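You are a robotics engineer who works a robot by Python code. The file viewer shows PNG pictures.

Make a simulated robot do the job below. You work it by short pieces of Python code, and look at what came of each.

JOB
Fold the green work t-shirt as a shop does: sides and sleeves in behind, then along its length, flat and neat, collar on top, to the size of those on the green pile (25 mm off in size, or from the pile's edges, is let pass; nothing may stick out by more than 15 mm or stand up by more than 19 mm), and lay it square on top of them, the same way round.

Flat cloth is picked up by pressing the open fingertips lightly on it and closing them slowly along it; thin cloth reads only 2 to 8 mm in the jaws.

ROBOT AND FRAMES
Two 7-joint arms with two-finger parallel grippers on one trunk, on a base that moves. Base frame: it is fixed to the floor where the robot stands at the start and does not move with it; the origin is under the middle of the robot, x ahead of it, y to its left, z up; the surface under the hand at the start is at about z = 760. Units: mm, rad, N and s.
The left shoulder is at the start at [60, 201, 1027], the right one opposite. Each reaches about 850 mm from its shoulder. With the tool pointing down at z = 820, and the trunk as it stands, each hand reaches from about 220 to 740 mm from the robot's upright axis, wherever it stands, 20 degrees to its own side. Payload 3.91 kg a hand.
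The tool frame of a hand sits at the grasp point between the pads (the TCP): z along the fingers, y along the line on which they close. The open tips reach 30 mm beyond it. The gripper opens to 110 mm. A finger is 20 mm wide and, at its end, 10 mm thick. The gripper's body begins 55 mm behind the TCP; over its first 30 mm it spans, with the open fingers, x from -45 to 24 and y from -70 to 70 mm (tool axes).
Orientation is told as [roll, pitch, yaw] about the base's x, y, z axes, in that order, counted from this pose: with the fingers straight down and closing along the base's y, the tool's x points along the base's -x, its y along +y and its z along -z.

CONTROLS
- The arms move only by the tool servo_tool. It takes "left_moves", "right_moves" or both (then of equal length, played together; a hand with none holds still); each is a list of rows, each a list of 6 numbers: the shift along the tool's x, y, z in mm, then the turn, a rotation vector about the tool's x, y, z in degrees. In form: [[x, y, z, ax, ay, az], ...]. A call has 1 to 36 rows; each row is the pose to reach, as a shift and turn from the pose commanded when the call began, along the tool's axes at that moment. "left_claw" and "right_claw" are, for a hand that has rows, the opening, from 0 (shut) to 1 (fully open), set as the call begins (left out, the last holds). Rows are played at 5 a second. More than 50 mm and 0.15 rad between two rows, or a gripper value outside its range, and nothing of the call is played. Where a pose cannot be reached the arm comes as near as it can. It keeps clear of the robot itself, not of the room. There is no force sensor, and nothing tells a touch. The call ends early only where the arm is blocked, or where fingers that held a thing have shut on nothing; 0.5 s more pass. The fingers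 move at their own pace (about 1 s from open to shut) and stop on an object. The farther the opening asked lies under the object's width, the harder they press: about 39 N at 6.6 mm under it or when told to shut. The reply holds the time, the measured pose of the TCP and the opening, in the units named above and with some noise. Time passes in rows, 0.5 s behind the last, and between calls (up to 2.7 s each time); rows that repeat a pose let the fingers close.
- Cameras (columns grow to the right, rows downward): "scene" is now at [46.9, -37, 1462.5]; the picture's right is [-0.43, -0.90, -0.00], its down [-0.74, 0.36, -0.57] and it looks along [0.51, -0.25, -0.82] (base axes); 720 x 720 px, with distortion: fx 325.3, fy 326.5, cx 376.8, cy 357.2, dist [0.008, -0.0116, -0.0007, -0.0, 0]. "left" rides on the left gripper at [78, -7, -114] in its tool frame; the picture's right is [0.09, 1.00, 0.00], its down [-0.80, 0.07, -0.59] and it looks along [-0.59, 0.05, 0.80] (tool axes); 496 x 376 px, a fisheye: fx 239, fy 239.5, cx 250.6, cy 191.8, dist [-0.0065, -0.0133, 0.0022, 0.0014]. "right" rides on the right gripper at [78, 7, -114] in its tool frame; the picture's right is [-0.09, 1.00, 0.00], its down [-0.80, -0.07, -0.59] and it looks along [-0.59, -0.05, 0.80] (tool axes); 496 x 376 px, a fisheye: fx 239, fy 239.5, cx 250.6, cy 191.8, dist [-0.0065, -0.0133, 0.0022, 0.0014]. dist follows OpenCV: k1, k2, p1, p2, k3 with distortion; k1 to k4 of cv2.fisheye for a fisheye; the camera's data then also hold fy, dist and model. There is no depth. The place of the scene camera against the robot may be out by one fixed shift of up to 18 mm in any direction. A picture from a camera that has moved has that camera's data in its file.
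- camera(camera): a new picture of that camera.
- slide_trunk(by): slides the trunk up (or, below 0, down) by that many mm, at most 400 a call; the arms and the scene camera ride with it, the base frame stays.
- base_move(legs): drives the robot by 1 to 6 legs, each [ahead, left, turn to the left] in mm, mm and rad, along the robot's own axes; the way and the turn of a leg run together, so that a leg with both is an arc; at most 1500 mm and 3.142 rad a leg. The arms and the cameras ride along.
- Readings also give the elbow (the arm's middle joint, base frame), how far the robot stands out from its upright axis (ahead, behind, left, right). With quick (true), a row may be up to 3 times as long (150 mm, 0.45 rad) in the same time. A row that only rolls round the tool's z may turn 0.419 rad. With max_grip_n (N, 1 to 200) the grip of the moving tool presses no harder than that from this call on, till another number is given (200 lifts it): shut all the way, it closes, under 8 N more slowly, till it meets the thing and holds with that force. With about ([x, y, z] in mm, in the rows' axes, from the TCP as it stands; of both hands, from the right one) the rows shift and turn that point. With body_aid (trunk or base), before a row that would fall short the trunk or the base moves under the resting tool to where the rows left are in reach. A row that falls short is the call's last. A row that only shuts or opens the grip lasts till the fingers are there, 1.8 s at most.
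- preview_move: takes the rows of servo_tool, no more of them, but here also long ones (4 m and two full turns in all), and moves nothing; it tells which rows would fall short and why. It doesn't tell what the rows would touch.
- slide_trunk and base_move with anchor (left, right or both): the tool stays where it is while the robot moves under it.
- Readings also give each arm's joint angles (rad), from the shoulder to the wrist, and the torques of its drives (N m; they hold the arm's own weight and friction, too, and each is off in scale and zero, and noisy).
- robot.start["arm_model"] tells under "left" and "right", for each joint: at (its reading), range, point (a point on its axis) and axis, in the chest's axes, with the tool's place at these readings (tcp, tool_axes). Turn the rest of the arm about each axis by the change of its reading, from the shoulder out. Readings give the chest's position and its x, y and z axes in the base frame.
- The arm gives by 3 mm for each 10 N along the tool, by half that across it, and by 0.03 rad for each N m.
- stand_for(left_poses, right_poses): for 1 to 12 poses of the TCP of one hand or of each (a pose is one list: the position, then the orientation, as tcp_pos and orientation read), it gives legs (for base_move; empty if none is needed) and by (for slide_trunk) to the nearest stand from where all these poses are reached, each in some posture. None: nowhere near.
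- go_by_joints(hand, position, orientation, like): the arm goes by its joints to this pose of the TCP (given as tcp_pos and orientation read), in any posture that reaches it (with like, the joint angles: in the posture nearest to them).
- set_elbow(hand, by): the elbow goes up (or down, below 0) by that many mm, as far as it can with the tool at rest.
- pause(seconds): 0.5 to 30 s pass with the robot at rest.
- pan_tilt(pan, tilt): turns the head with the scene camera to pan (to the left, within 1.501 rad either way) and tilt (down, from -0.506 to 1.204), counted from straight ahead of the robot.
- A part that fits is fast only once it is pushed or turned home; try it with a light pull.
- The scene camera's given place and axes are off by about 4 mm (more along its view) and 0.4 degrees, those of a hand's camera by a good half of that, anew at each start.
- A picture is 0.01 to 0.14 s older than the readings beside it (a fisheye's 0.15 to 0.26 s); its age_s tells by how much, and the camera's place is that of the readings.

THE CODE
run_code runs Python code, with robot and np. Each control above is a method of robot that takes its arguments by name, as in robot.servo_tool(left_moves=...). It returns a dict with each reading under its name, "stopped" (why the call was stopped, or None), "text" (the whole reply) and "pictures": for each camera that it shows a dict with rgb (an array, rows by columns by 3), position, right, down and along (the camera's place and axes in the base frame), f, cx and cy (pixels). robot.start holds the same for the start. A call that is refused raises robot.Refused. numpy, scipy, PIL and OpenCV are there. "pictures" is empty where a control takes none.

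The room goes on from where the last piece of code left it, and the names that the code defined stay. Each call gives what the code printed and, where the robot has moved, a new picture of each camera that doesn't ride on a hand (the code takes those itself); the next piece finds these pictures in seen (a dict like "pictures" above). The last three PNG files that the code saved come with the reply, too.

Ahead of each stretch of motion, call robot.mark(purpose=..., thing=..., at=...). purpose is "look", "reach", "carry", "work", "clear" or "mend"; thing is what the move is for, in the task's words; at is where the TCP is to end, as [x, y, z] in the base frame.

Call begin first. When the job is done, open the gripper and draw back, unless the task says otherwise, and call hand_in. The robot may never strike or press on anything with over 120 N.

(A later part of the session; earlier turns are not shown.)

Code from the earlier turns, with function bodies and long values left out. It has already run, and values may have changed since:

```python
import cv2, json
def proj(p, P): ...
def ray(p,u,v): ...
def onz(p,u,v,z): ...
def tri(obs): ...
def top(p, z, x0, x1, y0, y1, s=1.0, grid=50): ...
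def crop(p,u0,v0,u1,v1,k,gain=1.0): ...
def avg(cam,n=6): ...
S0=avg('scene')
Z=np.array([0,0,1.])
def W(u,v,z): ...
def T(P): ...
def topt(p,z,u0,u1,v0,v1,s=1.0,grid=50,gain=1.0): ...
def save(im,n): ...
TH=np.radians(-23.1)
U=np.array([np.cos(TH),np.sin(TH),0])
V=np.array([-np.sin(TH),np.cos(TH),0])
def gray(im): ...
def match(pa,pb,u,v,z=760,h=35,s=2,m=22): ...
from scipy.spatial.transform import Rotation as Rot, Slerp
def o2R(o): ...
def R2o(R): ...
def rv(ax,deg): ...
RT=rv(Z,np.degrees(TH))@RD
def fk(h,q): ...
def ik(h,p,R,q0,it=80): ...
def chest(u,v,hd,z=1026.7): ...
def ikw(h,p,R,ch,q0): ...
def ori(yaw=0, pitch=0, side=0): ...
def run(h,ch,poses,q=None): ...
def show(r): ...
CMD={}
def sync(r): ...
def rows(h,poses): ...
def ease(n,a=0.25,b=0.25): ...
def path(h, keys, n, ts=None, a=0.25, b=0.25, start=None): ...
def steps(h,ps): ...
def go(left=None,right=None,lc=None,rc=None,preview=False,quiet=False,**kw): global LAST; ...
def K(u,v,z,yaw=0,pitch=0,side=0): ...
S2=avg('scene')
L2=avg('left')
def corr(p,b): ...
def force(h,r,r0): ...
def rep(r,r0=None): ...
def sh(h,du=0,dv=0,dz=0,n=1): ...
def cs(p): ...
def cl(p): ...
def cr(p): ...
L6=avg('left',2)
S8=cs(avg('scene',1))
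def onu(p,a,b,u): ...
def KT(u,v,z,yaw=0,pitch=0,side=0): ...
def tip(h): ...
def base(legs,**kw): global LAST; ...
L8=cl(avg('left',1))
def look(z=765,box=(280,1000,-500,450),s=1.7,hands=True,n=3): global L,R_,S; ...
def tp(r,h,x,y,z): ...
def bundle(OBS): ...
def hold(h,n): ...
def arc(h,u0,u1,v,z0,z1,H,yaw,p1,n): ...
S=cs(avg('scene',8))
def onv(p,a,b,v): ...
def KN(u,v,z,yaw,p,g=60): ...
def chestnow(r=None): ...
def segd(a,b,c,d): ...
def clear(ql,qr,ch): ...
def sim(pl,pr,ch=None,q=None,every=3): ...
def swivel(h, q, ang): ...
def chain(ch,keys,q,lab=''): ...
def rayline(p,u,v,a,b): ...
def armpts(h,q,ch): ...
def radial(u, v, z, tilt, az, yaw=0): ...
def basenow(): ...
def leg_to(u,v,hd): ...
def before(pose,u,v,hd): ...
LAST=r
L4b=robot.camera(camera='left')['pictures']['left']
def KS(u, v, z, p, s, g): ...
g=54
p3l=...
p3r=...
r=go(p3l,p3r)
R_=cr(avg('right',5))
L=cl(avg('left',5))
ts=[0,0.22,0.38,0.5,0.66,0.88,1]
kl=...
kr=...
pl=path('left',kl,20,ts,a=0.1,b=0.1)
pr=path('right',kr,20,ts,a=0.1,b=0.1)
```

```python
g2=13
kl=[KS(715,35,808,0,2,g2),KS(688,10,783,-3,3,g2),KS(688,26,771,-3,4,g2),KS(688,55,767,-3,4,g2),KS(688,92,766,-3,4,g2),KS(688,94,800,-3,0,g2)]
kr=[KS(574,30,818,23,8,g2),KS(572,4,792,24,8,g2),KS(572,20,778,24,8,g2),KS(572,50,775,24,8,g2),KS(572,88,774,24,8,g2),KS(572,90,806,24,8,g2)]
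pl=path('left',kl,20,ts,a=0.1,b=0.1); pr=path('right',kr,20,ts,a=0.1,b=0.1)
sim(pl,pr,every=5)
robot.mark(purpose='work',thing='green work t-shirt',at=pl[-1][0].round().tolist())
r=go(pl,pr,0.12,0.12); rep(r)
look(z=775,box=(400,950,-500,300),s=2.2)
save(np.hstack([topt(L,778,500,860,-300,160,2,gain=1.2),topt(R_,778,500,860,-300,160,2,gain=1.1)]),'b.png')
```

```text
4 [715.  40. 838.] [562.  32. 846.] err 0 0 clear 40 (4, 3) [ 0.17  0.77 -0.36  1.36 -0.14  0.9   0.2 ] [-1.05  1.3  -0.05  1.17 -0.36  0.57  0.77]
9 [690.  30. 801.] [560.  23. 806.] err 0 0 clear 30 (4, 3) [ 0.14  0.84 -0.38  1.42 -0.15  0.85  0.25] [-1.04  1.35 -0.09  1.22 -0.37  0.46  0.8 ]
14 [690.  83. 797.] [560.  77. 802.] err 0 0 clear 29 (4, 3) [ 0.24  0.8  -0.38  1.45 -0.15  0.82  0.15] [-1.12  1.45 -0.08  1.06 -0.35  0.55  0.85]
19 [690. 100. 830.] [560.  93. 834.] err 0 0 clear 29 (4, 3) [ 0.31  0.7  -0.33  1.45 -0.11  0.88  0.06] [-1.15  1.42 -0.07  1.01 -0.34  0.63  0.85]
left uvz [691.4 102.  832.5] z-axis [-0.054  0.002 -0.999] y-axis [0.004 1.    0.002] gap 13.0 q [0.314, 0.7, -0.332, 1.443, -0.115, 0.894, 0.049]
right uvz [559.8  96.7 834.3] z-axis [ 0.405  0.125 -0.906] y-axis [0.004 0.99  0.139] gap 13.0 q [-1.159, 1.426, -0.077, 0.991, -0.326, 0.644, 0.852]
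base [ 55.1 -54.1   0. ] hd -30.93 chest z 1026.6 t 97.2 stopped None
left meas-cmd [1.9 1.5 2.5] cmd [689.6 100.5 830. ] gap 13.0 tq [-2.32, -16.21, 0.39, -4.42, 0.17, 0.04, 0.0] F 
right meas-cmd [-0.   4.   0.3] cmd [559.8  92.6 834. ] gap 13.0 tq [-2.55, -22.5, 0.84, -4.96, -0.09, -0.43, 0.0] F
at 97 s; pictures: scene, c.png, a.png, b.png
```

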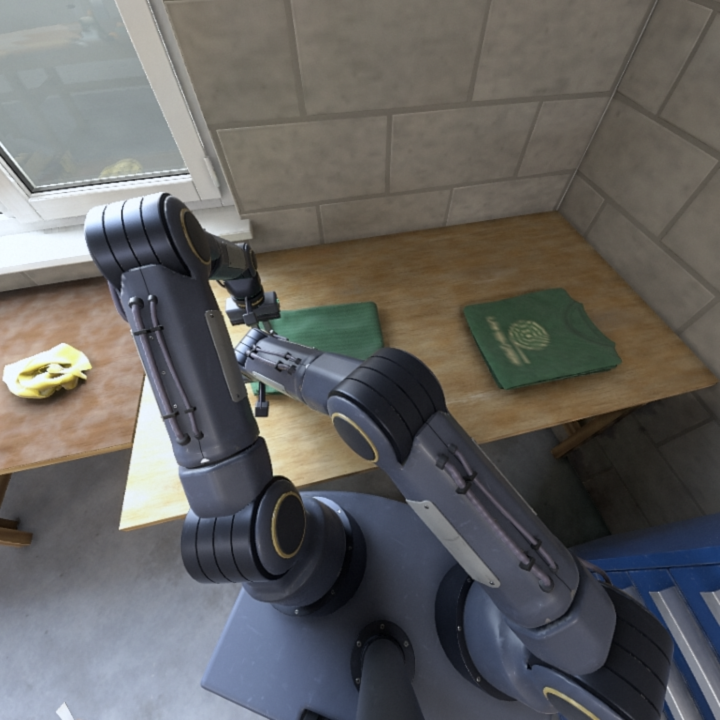

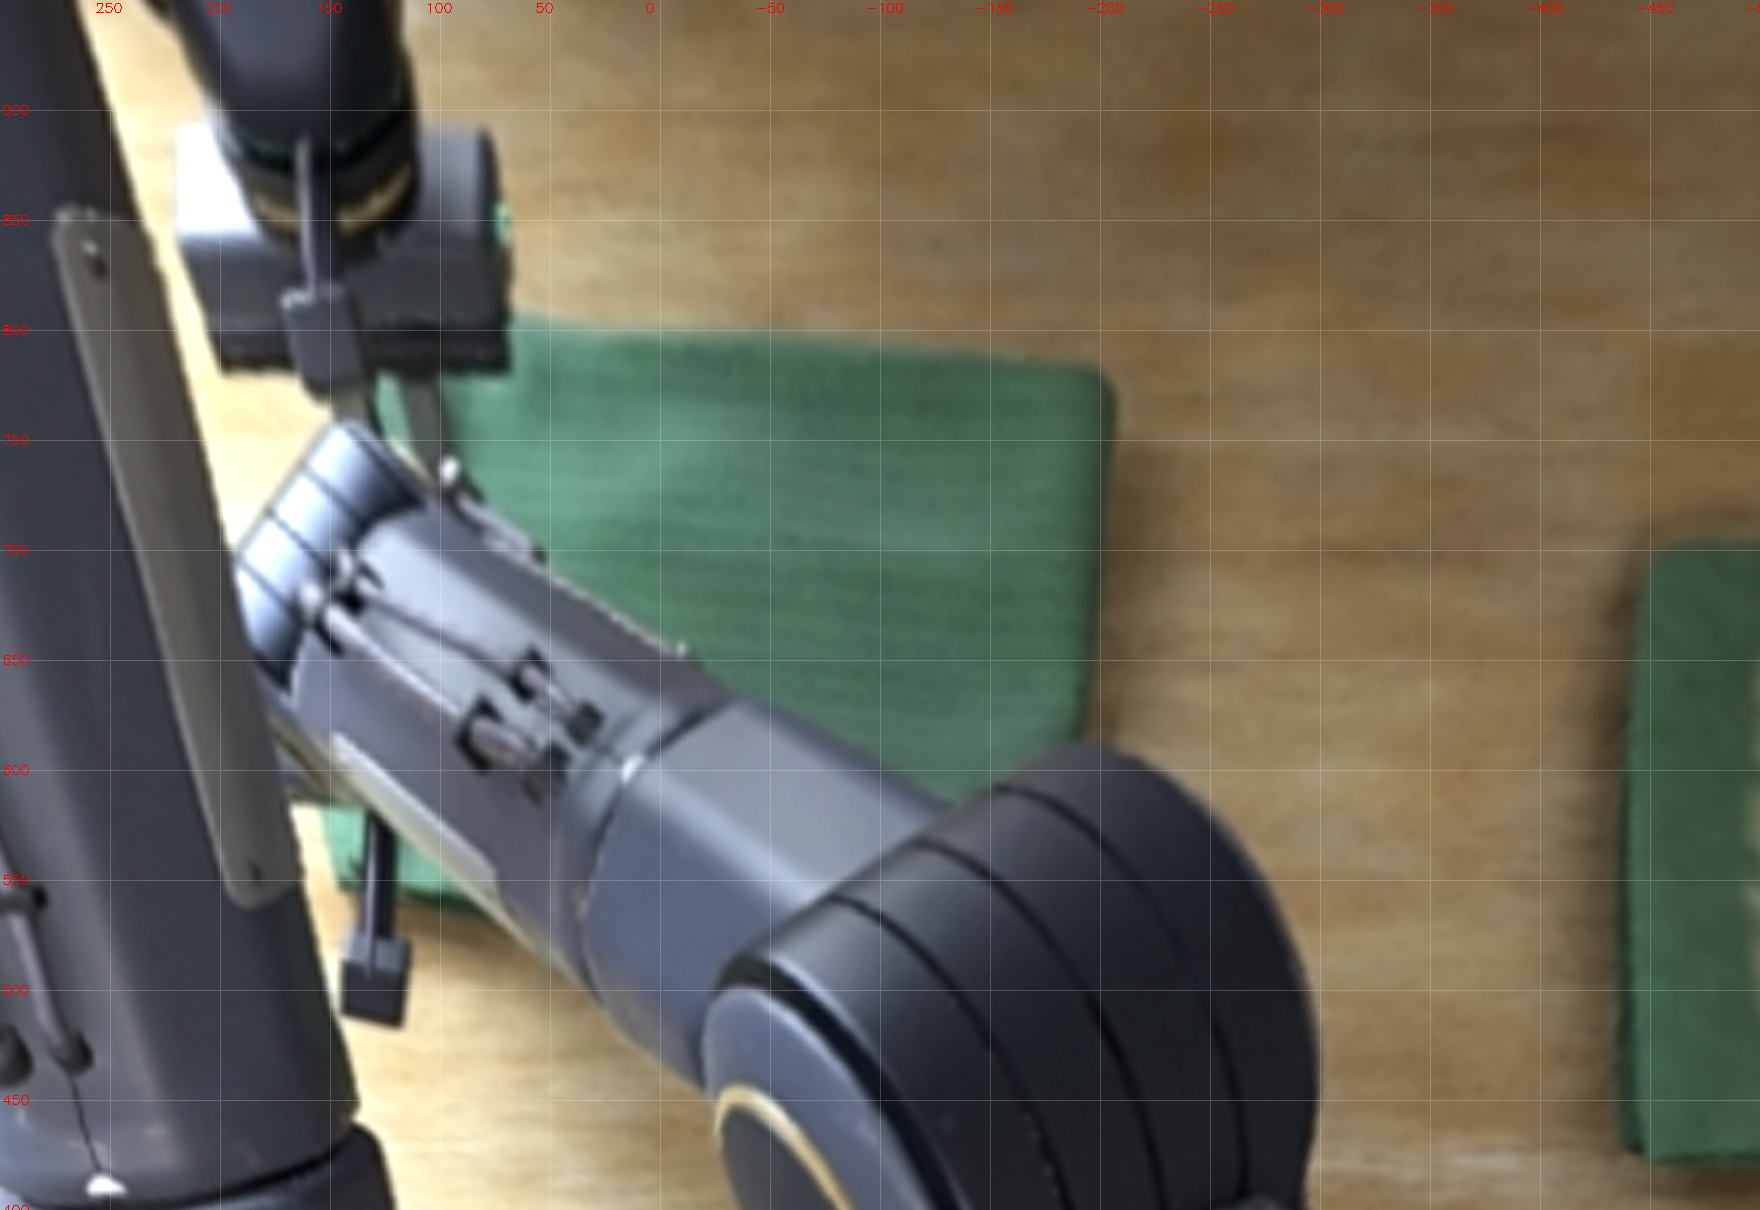

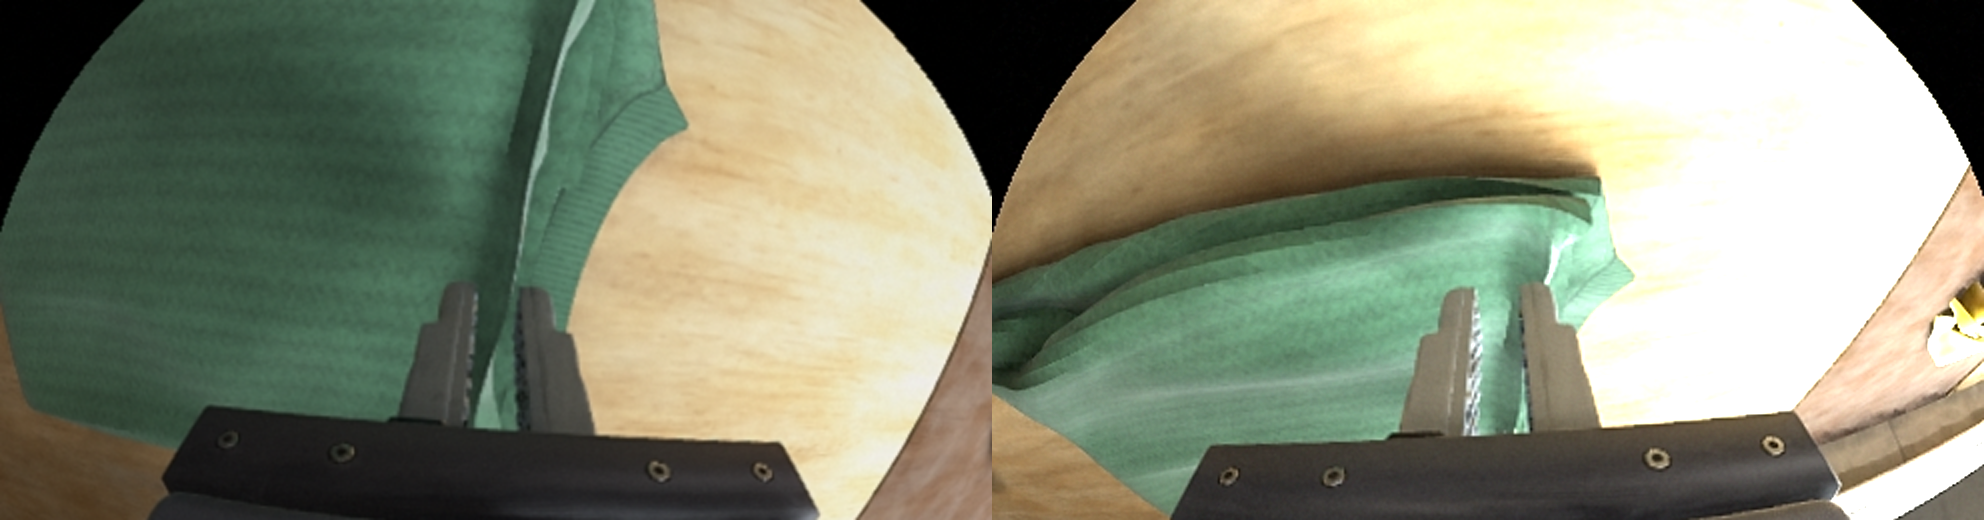

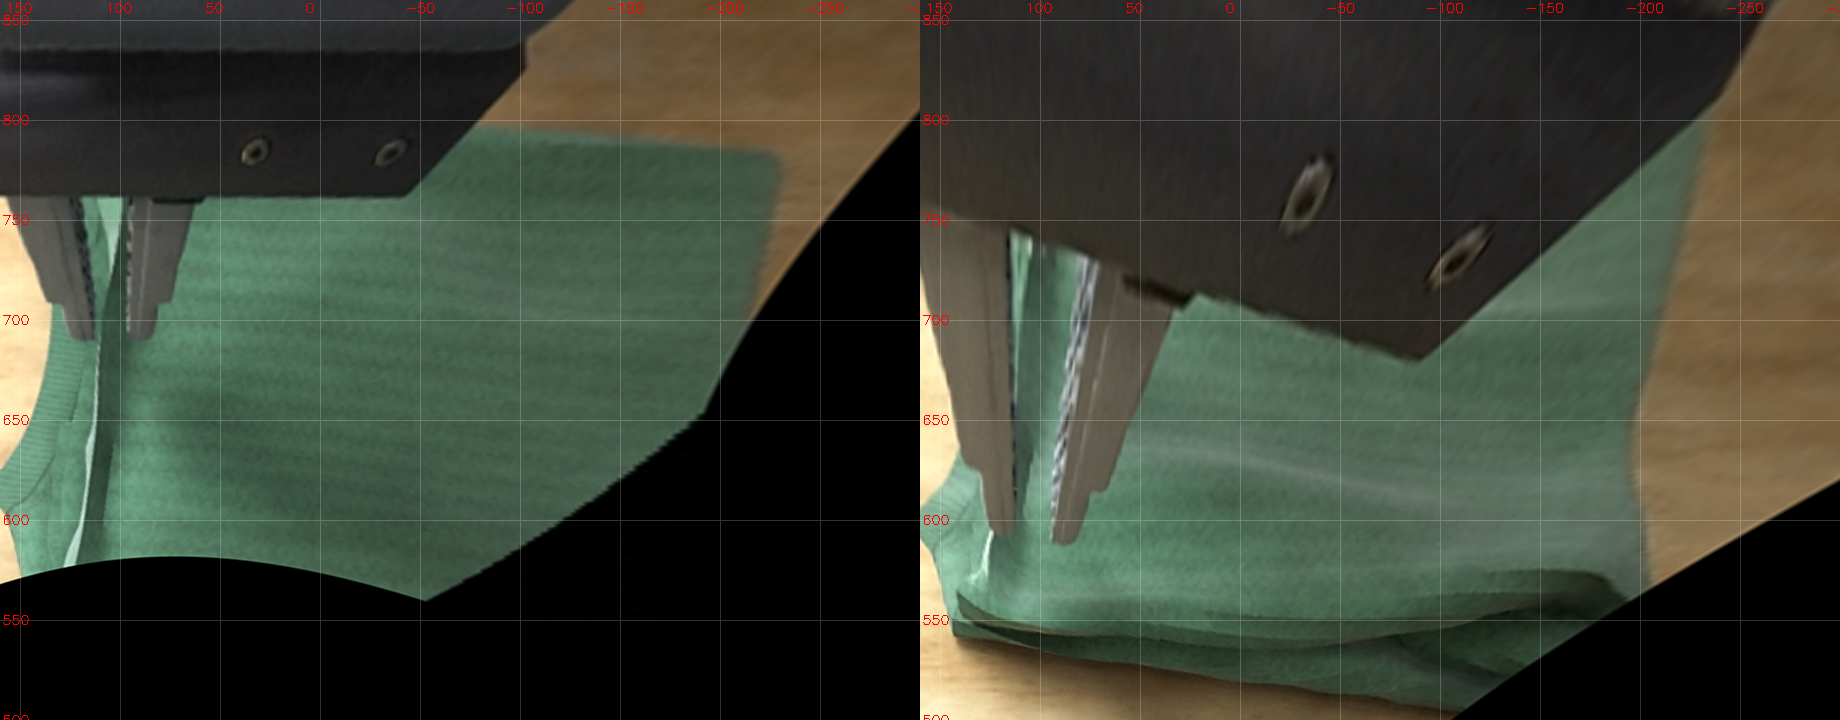

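```python
def O(side,yaw=0,lean=0):
    # side: tilt about the fold line; yaw: of the fold line about z; lean: about the tool's closing axis (tips lean to +u)
    return rv(Z,yaw)@rv(U,side)@rv(V,-lean)@RT
def KO(u,v,z,*o):
    R=O(*o); return (W(u,v,z)-30*R[:,2],R)
for st in ((22,-180,-60),(25,-175,-55)):
    ch=chest(*st); q=(LAST['left_joint angles'],LAST['right_joint angles'])
    chain(ch,[('pre',KO(738,-245,840,58,-6,6),KO(565,-227,840,58,-6,12)),('G4',KO(742,-195,782,58,-6,6),KO(570,-177,782,58,-6,12)),
      ('up1',KO(742,-230,900,45,-6,10),KO(570,-212,900,45,-6,16)),('up2',KO(700,-330,1050,10,-4,12),KO(528,-318,1050,10,-4,20)),('up3',KO(660,-520,1170,-25,0,15),KO(487,-520,1170,-25,0,22)),
      ('A4',KO(640,-800,1160,-58,0,22),KO(467,-800,1160,-55,0,28)),('A4b',KO(640,-780,1110,-58,0,22),KO(467,-780,1110,-55,0,28)),('mid',KO(640,-620,960,-55,0,10),KO(467,-620,960,-55,0,18)),('E4',KO(640,-445,805,-58,0,0),KO(467,-445,805,-58,0,8)),('out',KO(640,-400,830,-58,0,0),KO(467,-400,830,-58,0,8))],q,st)
```

```text
(22, -180, -60) pre err 0 0 clear 34 (1, 1) [ 0.11  1.17 -0.83  1.04 -0.52  1.34  0.63] [-0.66  1.78  0.82  0.53 -0.07  1.06 -0.09]
(22, -180, -60) G4 err 0 0 clear 34 (4, 3) [ 0.19  1.23 -0.83  1.12 -0.54  1.17  0.69] [-0.76  1.93  0.83  0.41 -0.06  1.01 -0.13]
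(22, -180, -60) up1 err 0 0 clear 26 (1, 1) [ 0.04  0.88 -0.83  1.25 -0.53  1.16  0.55] [-0.77  1.56  0.68  0.68 -0.16  0.95  0.13]
(22, -180, -60) up2 err 0 0 clear 9 (1, 1) [-0.09  0.46 -0.71  1.16 -0.26  1.33  0.48] [-0.93  1.19  0.41  0.64 -0.43  1.31  0.24]
(22, -180, -60) up3 err 0 0 clear 29 (4, 3) [-0.19  0.48 -0.57  0.87  0.06  1.27  0.76] [-0.91  1.05  0.22  0.49 -0.75  1.47 -0.2 ]
(22, -180, -60) A4 err 0 0 clear 24 (4, 3) [-0.19  0.99 -0.49  0.42  0.26  0.71  1.1 ] [-0.57  1.03  0.07  0.63 -1.01  0.84 -0.47]
(22, -180, -60) A4b err 0 0 clear 24 (4, 3) [-0.2   0.88 -0.43  0.77  0.29  0.47  0.99] [-0.6   1.   -0.02  0.87 -1.1   0.71 -0.24]
(22, -180, -60) mid err 0 0 clear 35 (4, 3) [0.53 0.65 0.35 1.46 0.45 0.23 0.22] [-0.96  1.14 -0.22  1.23 -1.27  0.85  0.44]
(22, -180, -60) E4 err 0 0 clear 45 (4, 3) [ 1.36  0.96  0.85  1.65  0.37  0.37 -0.35] [-1.22  1.6  -0.14  0.99 -1.12  1.21  0.69]
(22, -180, -60) out err 0 0 clear 35 (0, 1) [ 1.49  0.87  0.89  1.71  0.38  0.46 -0.36] [-1.29  1.57 -0.1   0.96 -1.08  1.3   0.67]
(25, -175, -55) pre err 0 0 clear 32 (1, 1) [ 0.04  1.23 -0.8   0.95 -0.53  1.41  0.62] [-0.51  1.7   0.8   0.7  -0.1   0.96 -0.07]
(25, -175, -55) G4 err 0 0 clear 35 (4, 3) [ 0.11  1.28 -0.81  1.04 -0.54  1.24  0.69] [-0.6   1.85  0.82  0.62 -0.09  0.89 -0.12]
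(25, -175, -55) up1 err 0 0 clear 24 (1, 1) [-0.03  0.94 -0.8   1.18 -0.52  1.22  0.56] [-0.65  1.48  0.67  0.82 -0.18  0.87  0.16]
(25, -175, -55) up2 err 0 0 clear 13 (1, 1) [-0.15  0.54 -0.66  1.09 -0.25  1.36  0.5 ] [-0.85  1.1   0.4   0.78 -0.43  1.25  0.28]
(25, -175, -55) up3 err 0 0 clear 29 (4, 3) [-0.24  0.57 -0.53  0.77  0.07  1.3   0.79] [-0.83  0.94  0.21  0.66 -0.77  1.42 -0.14]
(25, -175, -55) A4 err 4 0 clear 22 (4, 3) [-0.19  1.19 -0.47  0.08  0.24  0.86  1.18] [-0.49  0.93  0.06  0.77 -1.06  0.8  -0.39]
(25, -175, -55) A4b err 0 0 clear 24 (4, 3) [-0.26  1.01 -0.43  0.6   0.26  0.54  1.05] [-0.53  0.9  -0.03  0.98 -1.16  0.69 -0.17]
(25, -175, -55) mid err 0 0 clear 35 (4, 3) [0.37 0.72 0.29 1.39 0.41 0.24 0.3 ] [-0.89  1.08 -0.21  1.32 -1.33  0.86  0.51]
(25, -175, -55) E4 err 0 0 clear 45 (4, 3) [ 1.2   0.99  0.81  1.62  0.32  0.35 -0.28] [-1.14  1.55 -0.12  1.09 -1.17  1.22  0.76]
(25, -175, -55) out err 0 0 clear 45 (4, 3) [ 1.33  0.9   0.86  1.69  0.33  0.42 -0.3 ] [-1.21  1.52 -0.08  1.06 -1.12  1.31  0.73]
at 97 s; pictures: none, as the robot has not moved
```

```python
def rob(P,r): p,R=chestnow(r); q=R.T@(P-p); return np.array([q[0],q[1],P[2]]).round()
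Sn=S
for z in (780,820,860,900):
    print(z,rob(onz(cs(S0),555,652,z),robot.start),rob(onz(Sn,202,686,z),LAST),'| side',rob(onz(cs(S0),508,570,z),robot.start),rob(onz(Sn,240,597,z),LAST))
    print('   front',[rob(onz(cs(S0),*px,z),robot.start)[:2].tolist() for px in [(215,600),(250,562),(300,528),(360,501),(420,485)]])
save(crop(Sn,160,440,420,720,4,1.2),'a.png')
save(np.hstack([crop(cl(L8),0,80,160,300,4,1.3),crop(cl(L4b),0,0,160,220,4,1.3)]),'b.png')
```

```text
780 [-159. -251.  780.] [-156.  245.  780.] | side [ -36. -253.  780.] [-39. 247. 780.]
   front [[146.0, 227.0], [175.0, 159.0], [189.0, 61.0], [183.0, -61.0], [158.0, -184.0]]
820 [-147. -239.  820.] [-144.  233.  820.] | side [ -31. -240.  820.] [-34. 234. 820.]
   front [[140.0, 212.0], [168.0, 148.0], [181.0, 56.0], [176.0, -59.0], [152.0, -175.0]]
860 [-135. -226.  860.] [-133.  221.  860.] | side [ -26. -228.  860.] [-29. 222. 860.]
   front [[135.0, 197.0], [161.0, 137.0], [173.0, 50.0], [168.0, -58.0], [146.0, -166.0]]
900 [-123. -213.  900.] [-121.  208.  900.] | side [ -21. -215.  900.] [-23. 210. 900.]
   front [[129.0, 182.0], [153.0, 126.0], [165.0, 45.0], [160.0, -56.0], [140.0, -157.0]]
at 97 s; pictures: a.png, b.png
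```

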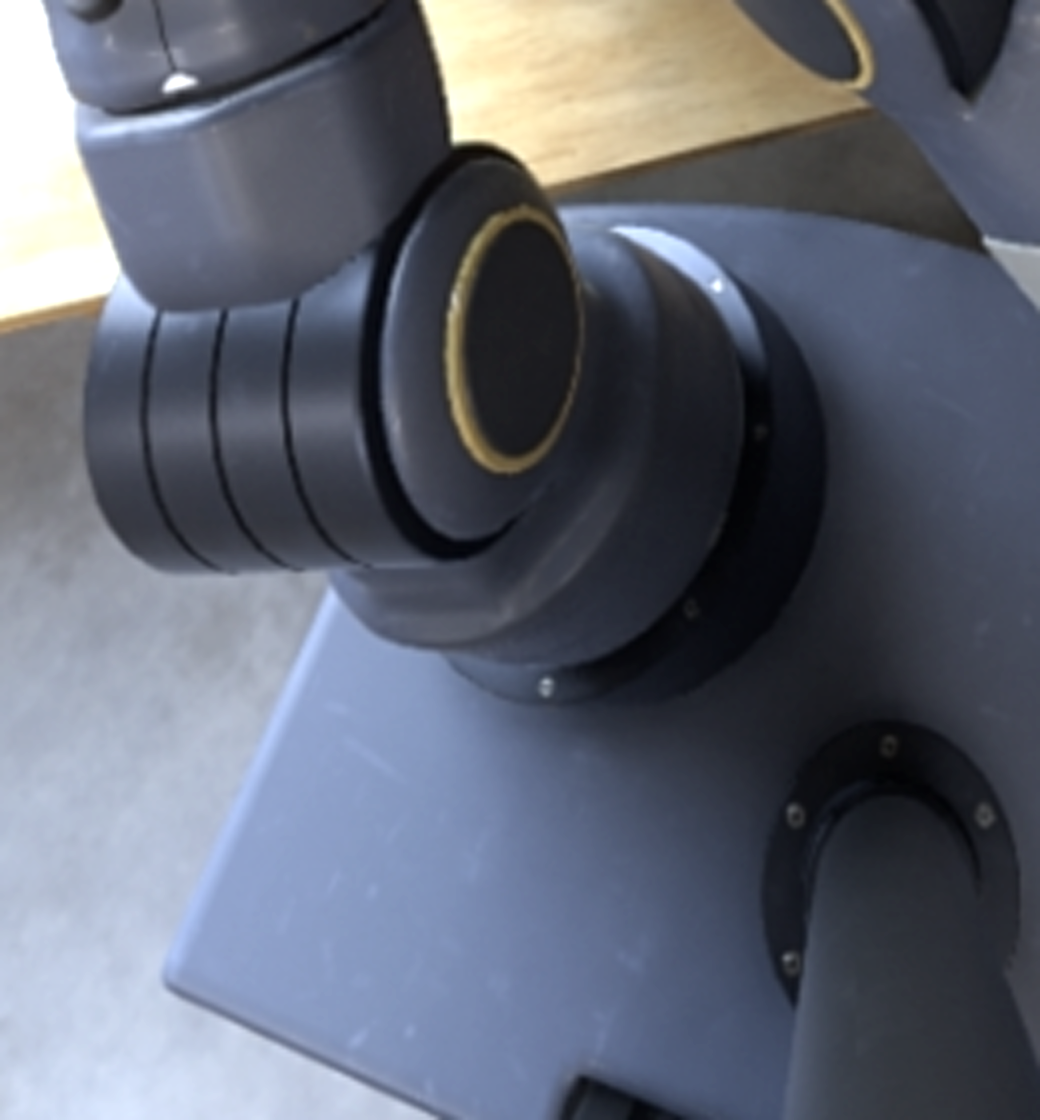

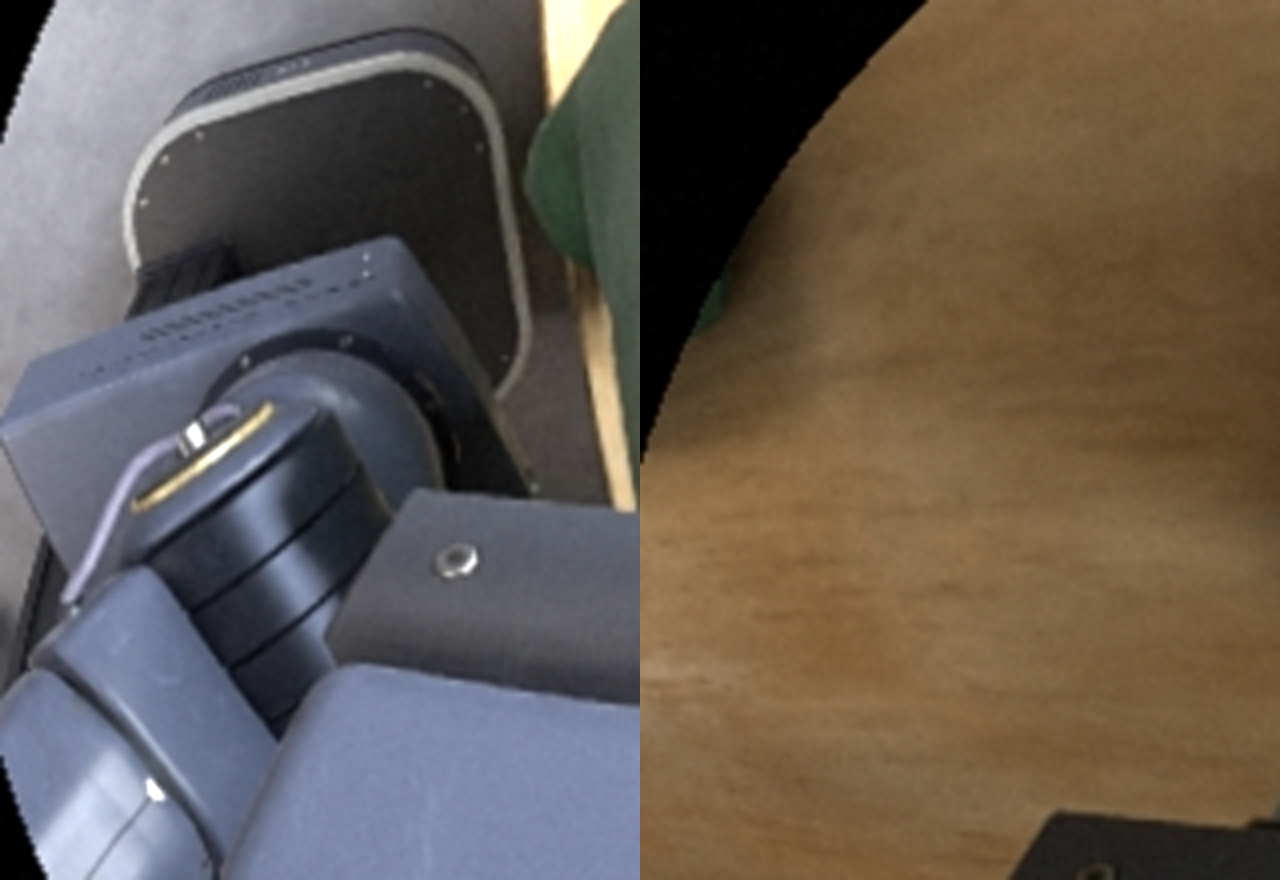

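```python
def onface(p,v,u0,u1,z0,z1,s=0.8):
    us=u0+np.arange(int((u1-u0)*s))/s; zs=z1-np.arange(int((z1-z0)*s))/s
    Zg,Ug=np.meshgrid(zs,us,indexing='ij')
    uv=proj(p,Ug[...,None]*U+v*V+Zg[...,None]*Z).astype(np.float32)
    im=cv2.remap(p['rgb'],uv[...,0],uv[...,1],cv2.INTER_CUBIC); im=np.clip(im*1.4,0,255).astype(np.uint8)
    for z in range(0,z1,100): cv2.line(im,(0,int((z1-z)*s)),(im.shape[1],int((z1-z)*s)),(255,255,0),1); cv2.putText(im,str(z),(2,int((z1-z)*s)),0,0.4,(255,0,0),1)
    for u in range(u0,u1,100): cv2.line(im,(int((u-u0)*s),0),(int((u-u0)*s),im.shape[0]),(255,255,0),1)
    return im
views=[cs(S0),cs(S2),cs(S8) if 0 else S8,Sn,cl(L2),cl(L6)]
for v in views: print(T(v['position']).round())
save(np.hstack([onface(p,-530,-200,150,-100,1100) for p in views]),'a.png')
```

```text
[  61.   -9. 1473.]
[  79.  -56. 1473.]
[  72.  -56. 1470.]
[ 120.  -51. 1473.]
[564. 333. 977.]
[ 541.  353. 1114.]
at 97 s; pictures: a.png
```

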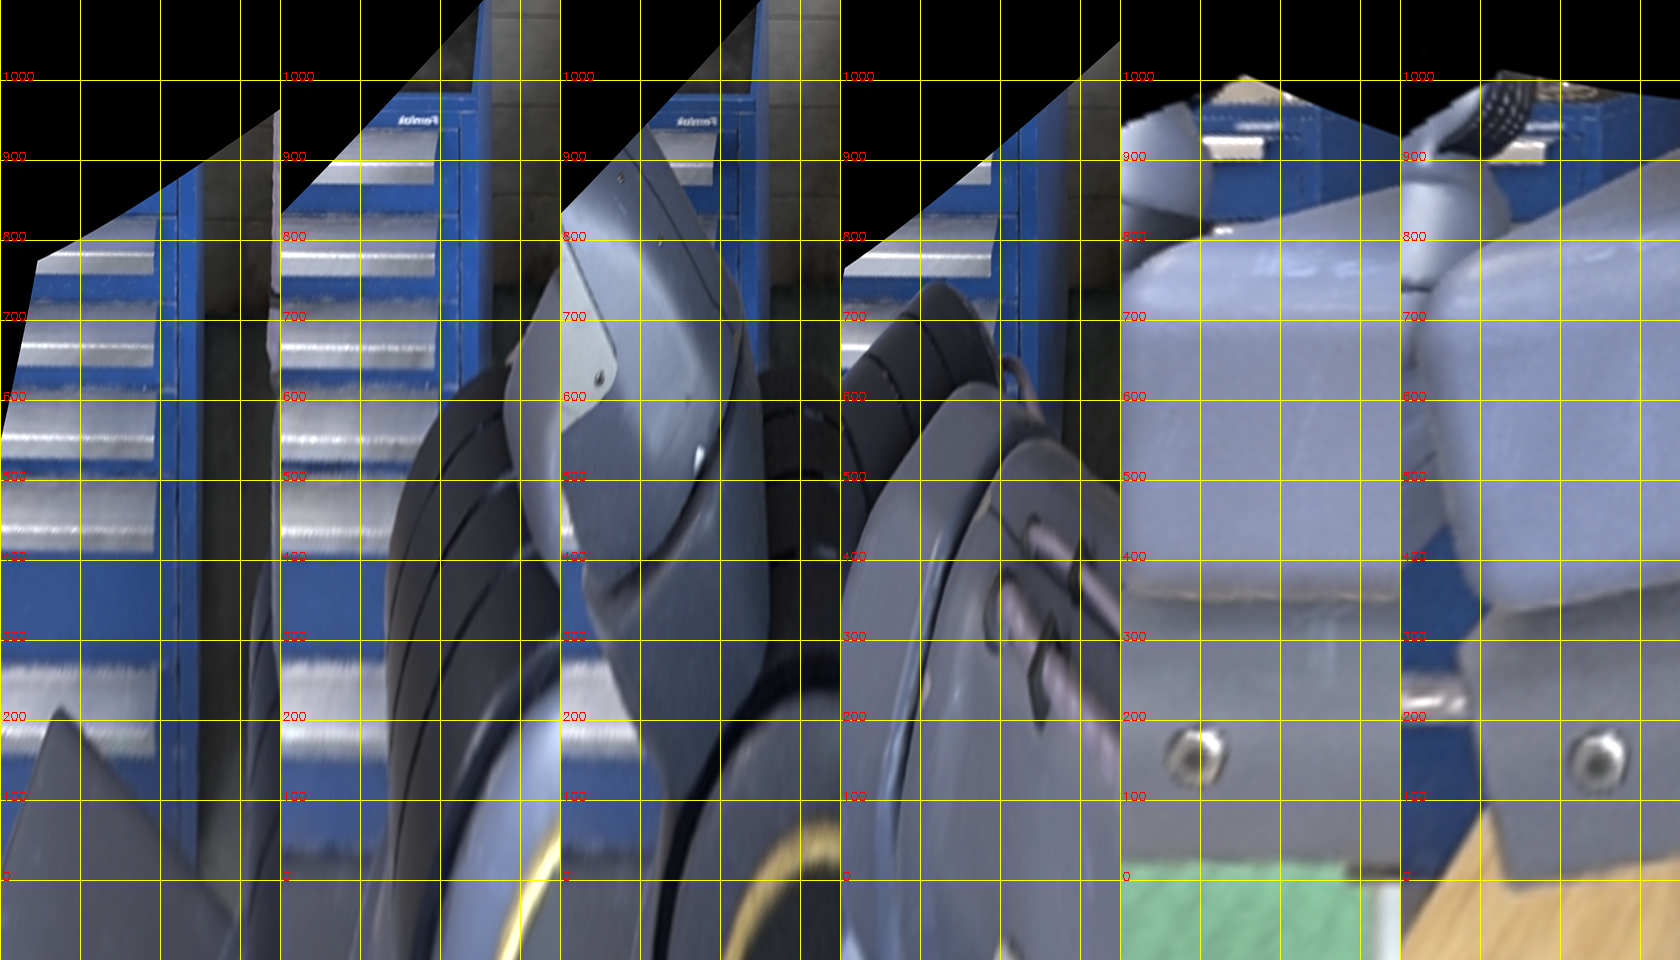

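```python
st=(22,-174,-58)
gl=KO(735,-248,850,56,-6,6); gr=KO(562,-230,850,56,-6,12)
bl,br=before(gl,*st),before(gr,*st); print(T(bl[0]),T(br[0]),leg_to(*st))
def mid(h,b,f,up): 
    return (CMD[h][0]*(1-f)+b[0]*f+[0,0,up],Slerp([0,1],Rot.from_matrix([CMD[h][1],b[1]]))(f).as_matrix())
pl=path('left',[mid('left',bl,0.4,18),bl],13,[0,.4,1],a=0.2,b=0.2); pr=path('right',[mid('right',br,0.4,18),br],13,[0,.4,1],a=0.2,b=0.2)
sim(pl,pr,every=2); go(pl,pr,preview=True)
```

```text
[728.61660874 183.00980625 866.68388759] [563.59972864 118.8929098  866.40919591] [np.float64(60.7), np.float64(-109.9), np.float64(-0.4766)]
1 [692. 107. 838.] [560.  95. 842.] err 0 0 clear 30 (4, 3) [ 0.26  0.71 -0.38  1.43 -0.16  0.92  0.12] [-1.1   1.39 -0.01  1.02 -0.31  0.62  0.77]
3 [700. 122. 856.] [561.  99. 859.] err 0 0 clear 31 (4, 3) [ 0.15  0.75 -0.5   1.38 -0.27  1.    0.27] [-0.96  1.37  0.16  1.02 -0.26  0.62  0.59]
5 [707. 138. 863.] [562. 104. 865.] err 0 0 clear 32 (4, 3) [ 0.08  0.83 -0.59  1.31 -0.36  1.09  0.39] [-0.82  1.4   0.34  0.99 -0.2   0.65  0.39]
7 [715. 154. 865.] [562. 110. 866.] err 0 0 clear 33 (4, 3) [ 0.05  0.93 -0.68  1.23 -0.43  1.17  0.49] [-0.7   1.48  0.5   0.92 -0.15  0.73  0.21]
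9 [722. 170. 866.] [563. 115. 866.] err 0 0 clear 34 (4, 3) [ 0.04  1.04 -0.75  1.14 -0.49  1.27  0.57] [-0.62  1.58  0.64  0.81 -0.09  0.85  0.05]
11 [728. 181. 867.] [564. 118. 866.] err 0 0 clear 34 (1, 1) [ 0.05  1.13 -0.8   1.06 -0.52  1.35  0.62] [-0.6   1.67  0.73  0.69 -0.04  0.98 -0.06]
12 [729. 183. 867.] [564. 119. 866.] err 0 0 clear 33 (1, 1) [ 0.06  1.14 -0.81  1.05 -0.53  1.36  0.63] [-0.6   1.68  0.74  0.67 -0.04  0.99 -0.07]
left 13 max step [12.528  0.098]
right 13 max step [9.52  0.094]
every row is in reach
at 97 s; pictures: scene
```

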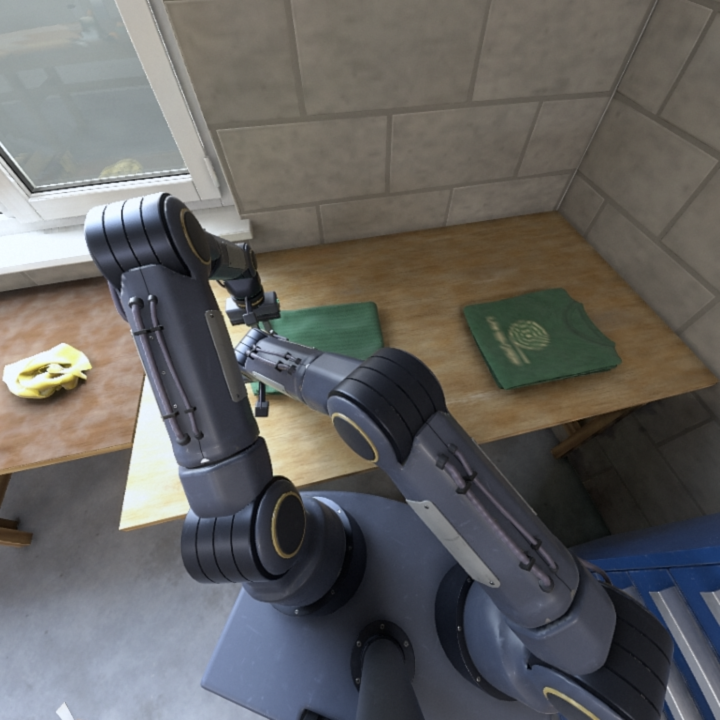

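```python
def legs_via(pts):
    p,a=basenow(); out=[]
    for u,v,hd in pts:
        da=np.radians(hd)+TH-a; d=rv(Z,-np.degrees(a+da/2))@(W(u,v,0)-p); k=(da/2)/np.sin(da/2)
        out.append([round(float(d[0]*k),1),round(float(d[1]*k),1),round(float(da),4)]); p=W(u,v,0); a+=da
    return out
robot.mark(purpose='reach',thing='folded green work t-shirt',at=KO(742,-195,782,58,-6,6)[0].round().tolist())
r=go(pl,pr,0.4,0.4)
r=base(legs_via([(22,-112,-43),st])); rA=r
print(tip('left'),tip('right'))
look(z=780,box=(350,950,-850,300),s=1.6)
save(np.hstack([topt(L,785,450,860,-300,200,1.9,gain=1.2),topt(R_,785,450,860,-300,200,1.9,gain=1.1)]),'b.png')
```

```text
left uvz [730.8 184.2 870. ] z-axis [-0.202  0.807 -0.555] y-axis [-0.203  0.52   0.83 ] gap 43.9 q [0.058, 1.136, -0.808, 1.045, -0.531, 1.358, 0.62]
right uvz [564.2 122.4 866.6] z-axis [-0.102  0.832 -0.545] y-axis [-0.206  0.518  0.83 ] gap 43.9 q [-0.614, 1.681, 0.728, 0.661, -0.017, 0.991, -0.077]
base [ 55.1 -54.1   0. ] hd -30.93 chest z 1026.6 t 100.2 stopped None
left uvz [ 732.  -271.4  869.5] z-axis [ 0.192  0.809 -0.555] y-axis [0.06  0.555 0.83 ] gap 43.9 q [0.059, 1.136, -0.806, 1.045, -0.531, 1.358, 0.62]
right uvz [ 555.6 -249.1  866.9] z-axis [ 0.293  0.785 -0.546] y-axis [0.056 0.556 0.829] gap 43.9 q [-0.616, 1.681, 0.728, 0.663, -0.019, 0.99, -0.075]
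base [  21.3 -171.4    0. ] hd -58.03 chest z 1026.6 t 102.6 stopped None
[ 735.2 -247.2  849.5] [ 562.2 -228.4  850.3]
at 103 s; pictures: scene, c.png, a.png, b.png
```

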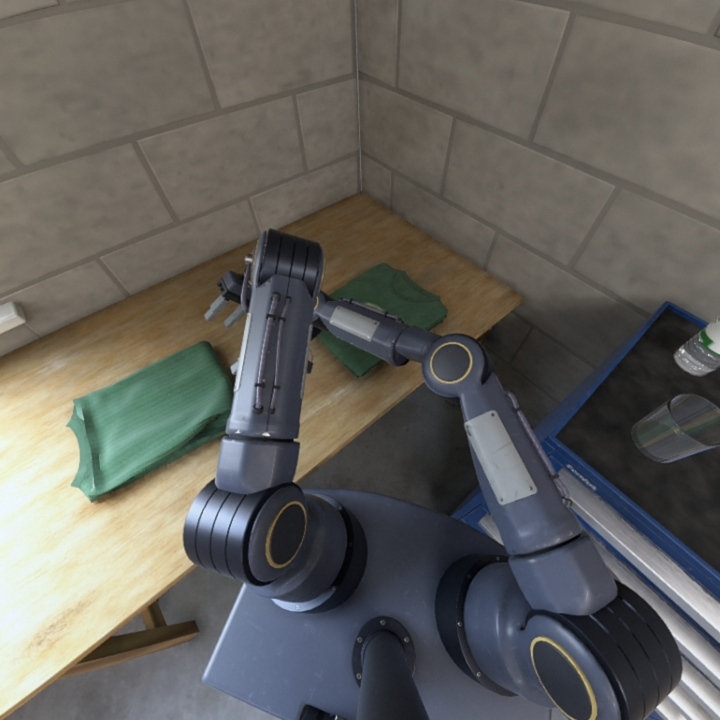

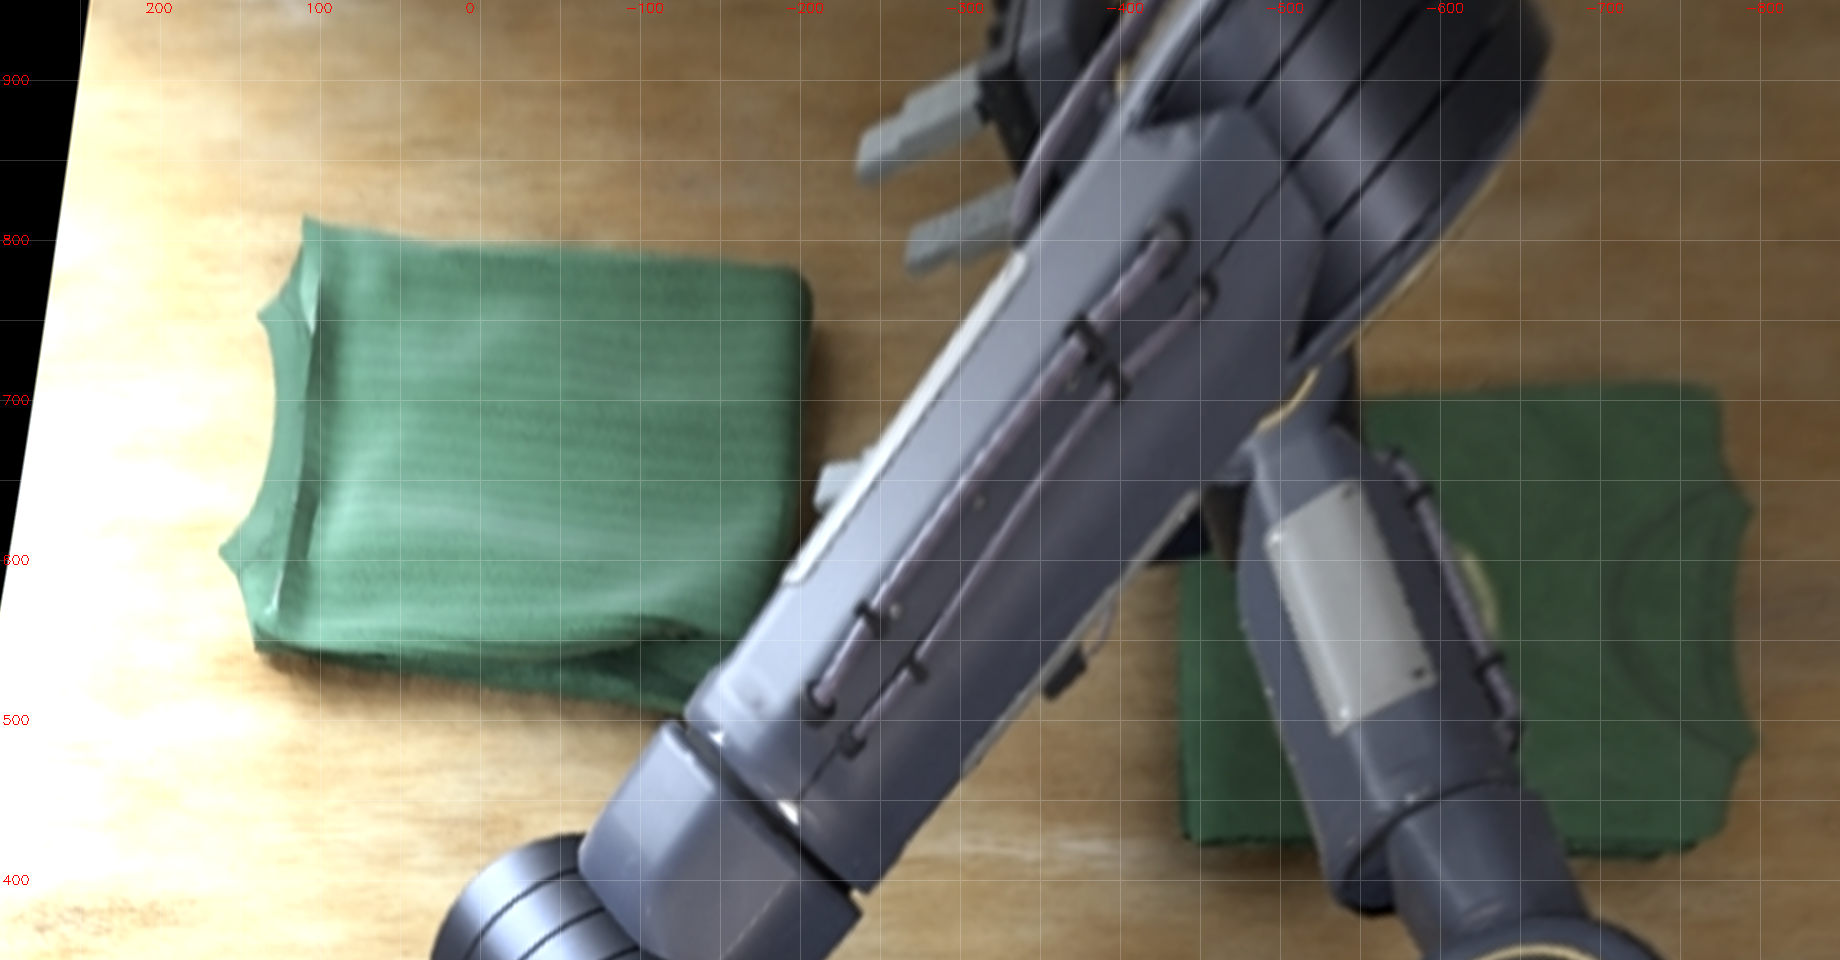

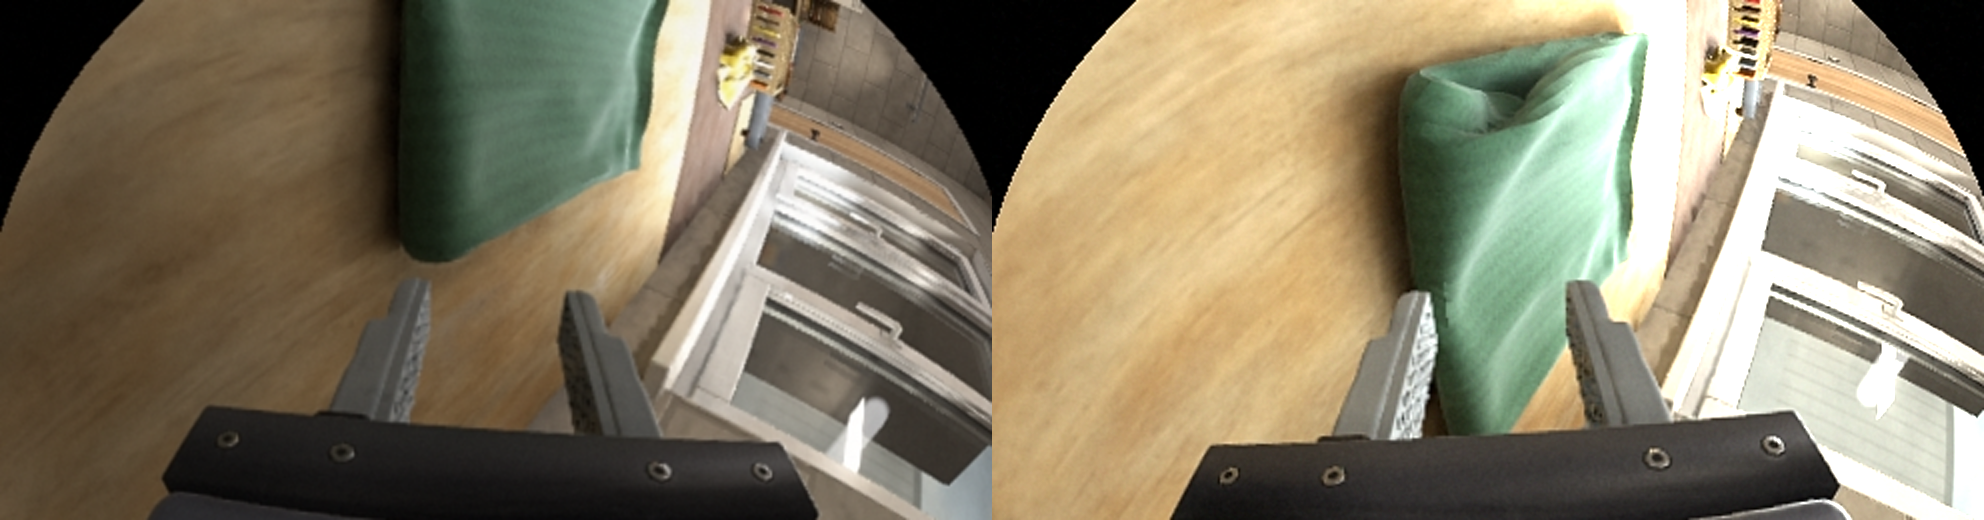

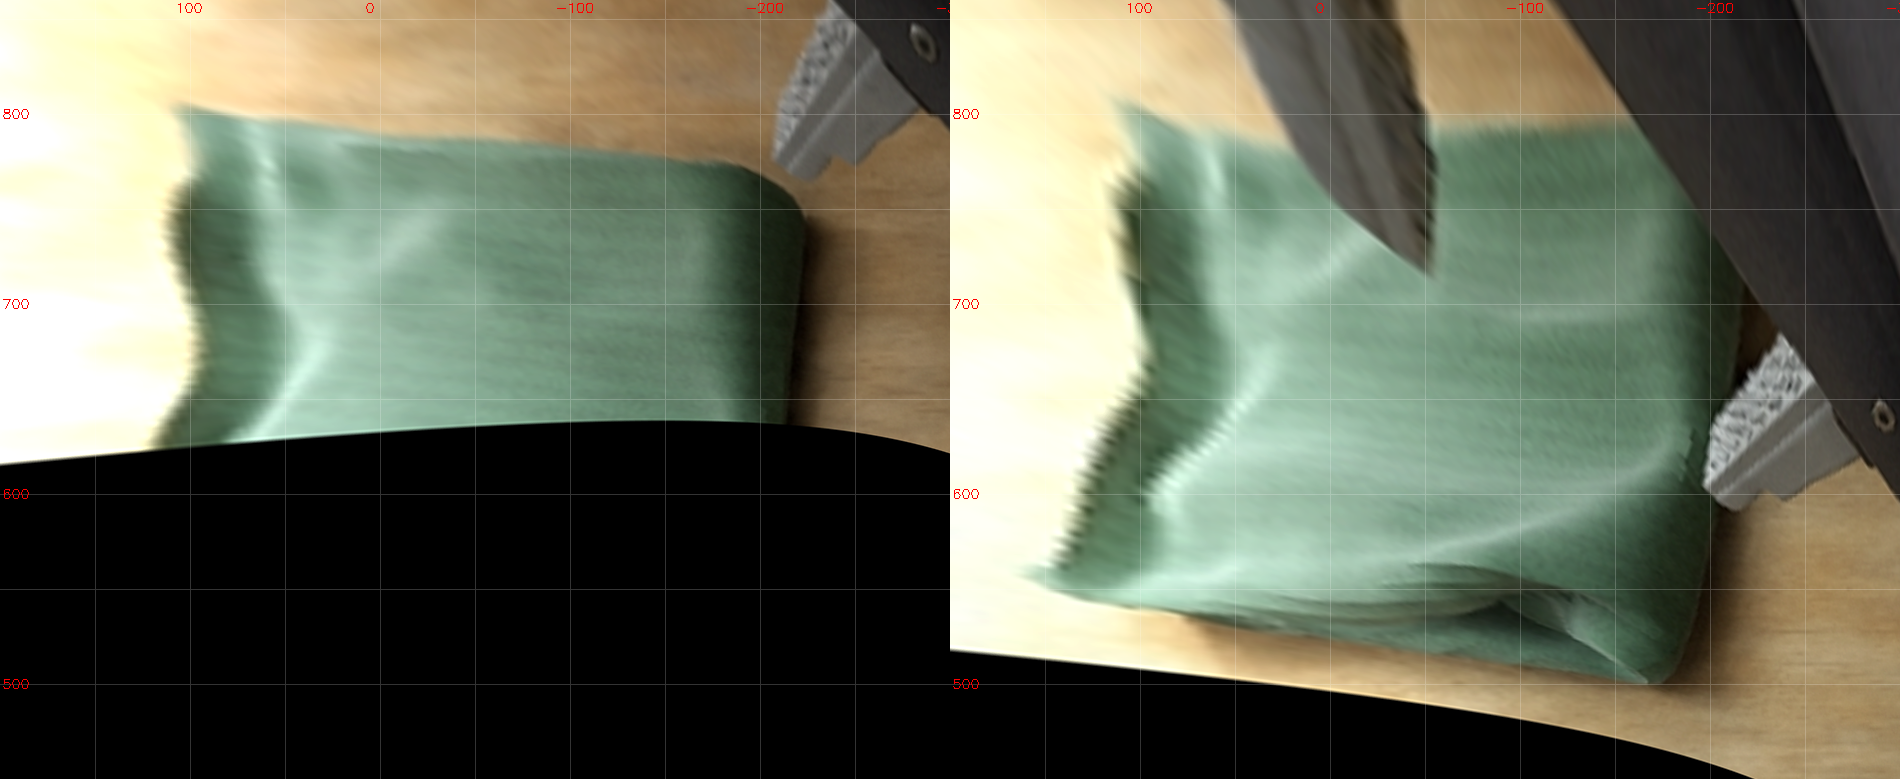

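```python
sync(LAST)
def KL(u,v,z,gap,*o):
    # pose from the inner tip edge of the -v (lower) finger
    R=O(*o); return (W(u,v,z)+R[:,1]*gap/2-30*R[:,2],R)
oL=(56,-6.5,5); oR=(56,-6.5,11)
pl=path('left',[KL(734,-238,782,44,*oL),KL(736,-218,769.5,44,*oL),KL(737,-204,769,44,*oL)],10,a=0.2,b=0.5)
pr=path('right',[KL(557,-218,782,44,*oR),KL(559,-198,770,44,*oR),KL(560,-184,769.5,44,*oR)],10,a=0.2,b=0.5)
ql,qr=sim(pl,pr,every=5); go(pl,pr,preview=True)
for h,q in (('left',ql),('right',qr)): print([T(s[0]).round() for s in armpts(h,q,chestnow())])
```

```text
4 [ 730. -249.  816.] [ 550. -228.  815.] err 0 0 clear 41 (4, 3) [ 0.12  1.21 -0.79  1.07 -0.52  1.27  0.67] [-0.62  1.77  0.73  0.66 -0.02  0.93 -0.12]
9 [ 733. -216.  804.] [ 553. -195.  804.] err 0 0 clear 40 (4, 3) [ 0.15  1.2  -0.81  1.14 -0.54  1.18  0.69] [-0.68  1.81  0.73  0.63 -0.02  0.89 -0.11]
left 10 max step [1.5254e+01 3.0000e-03]
right 10 max step [1.4825e+01 3.0000e-03]
every row is in reach
[array([ 229., -118., 1026.]), array([ 467., -337., 1125.]), array([ 696., -382.,  918.]), array([ 725., -309.,  819.]), array([ 634., -303.,  870.])]
[array([-112., -331., 1027.]), array([ 210., -431., 1021.]), array([ 495., -357.,  917.]), array([ 536., -287.,  819.]), array([ 443., -273.,  864.])]
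at 103 s; pictures: scene
```

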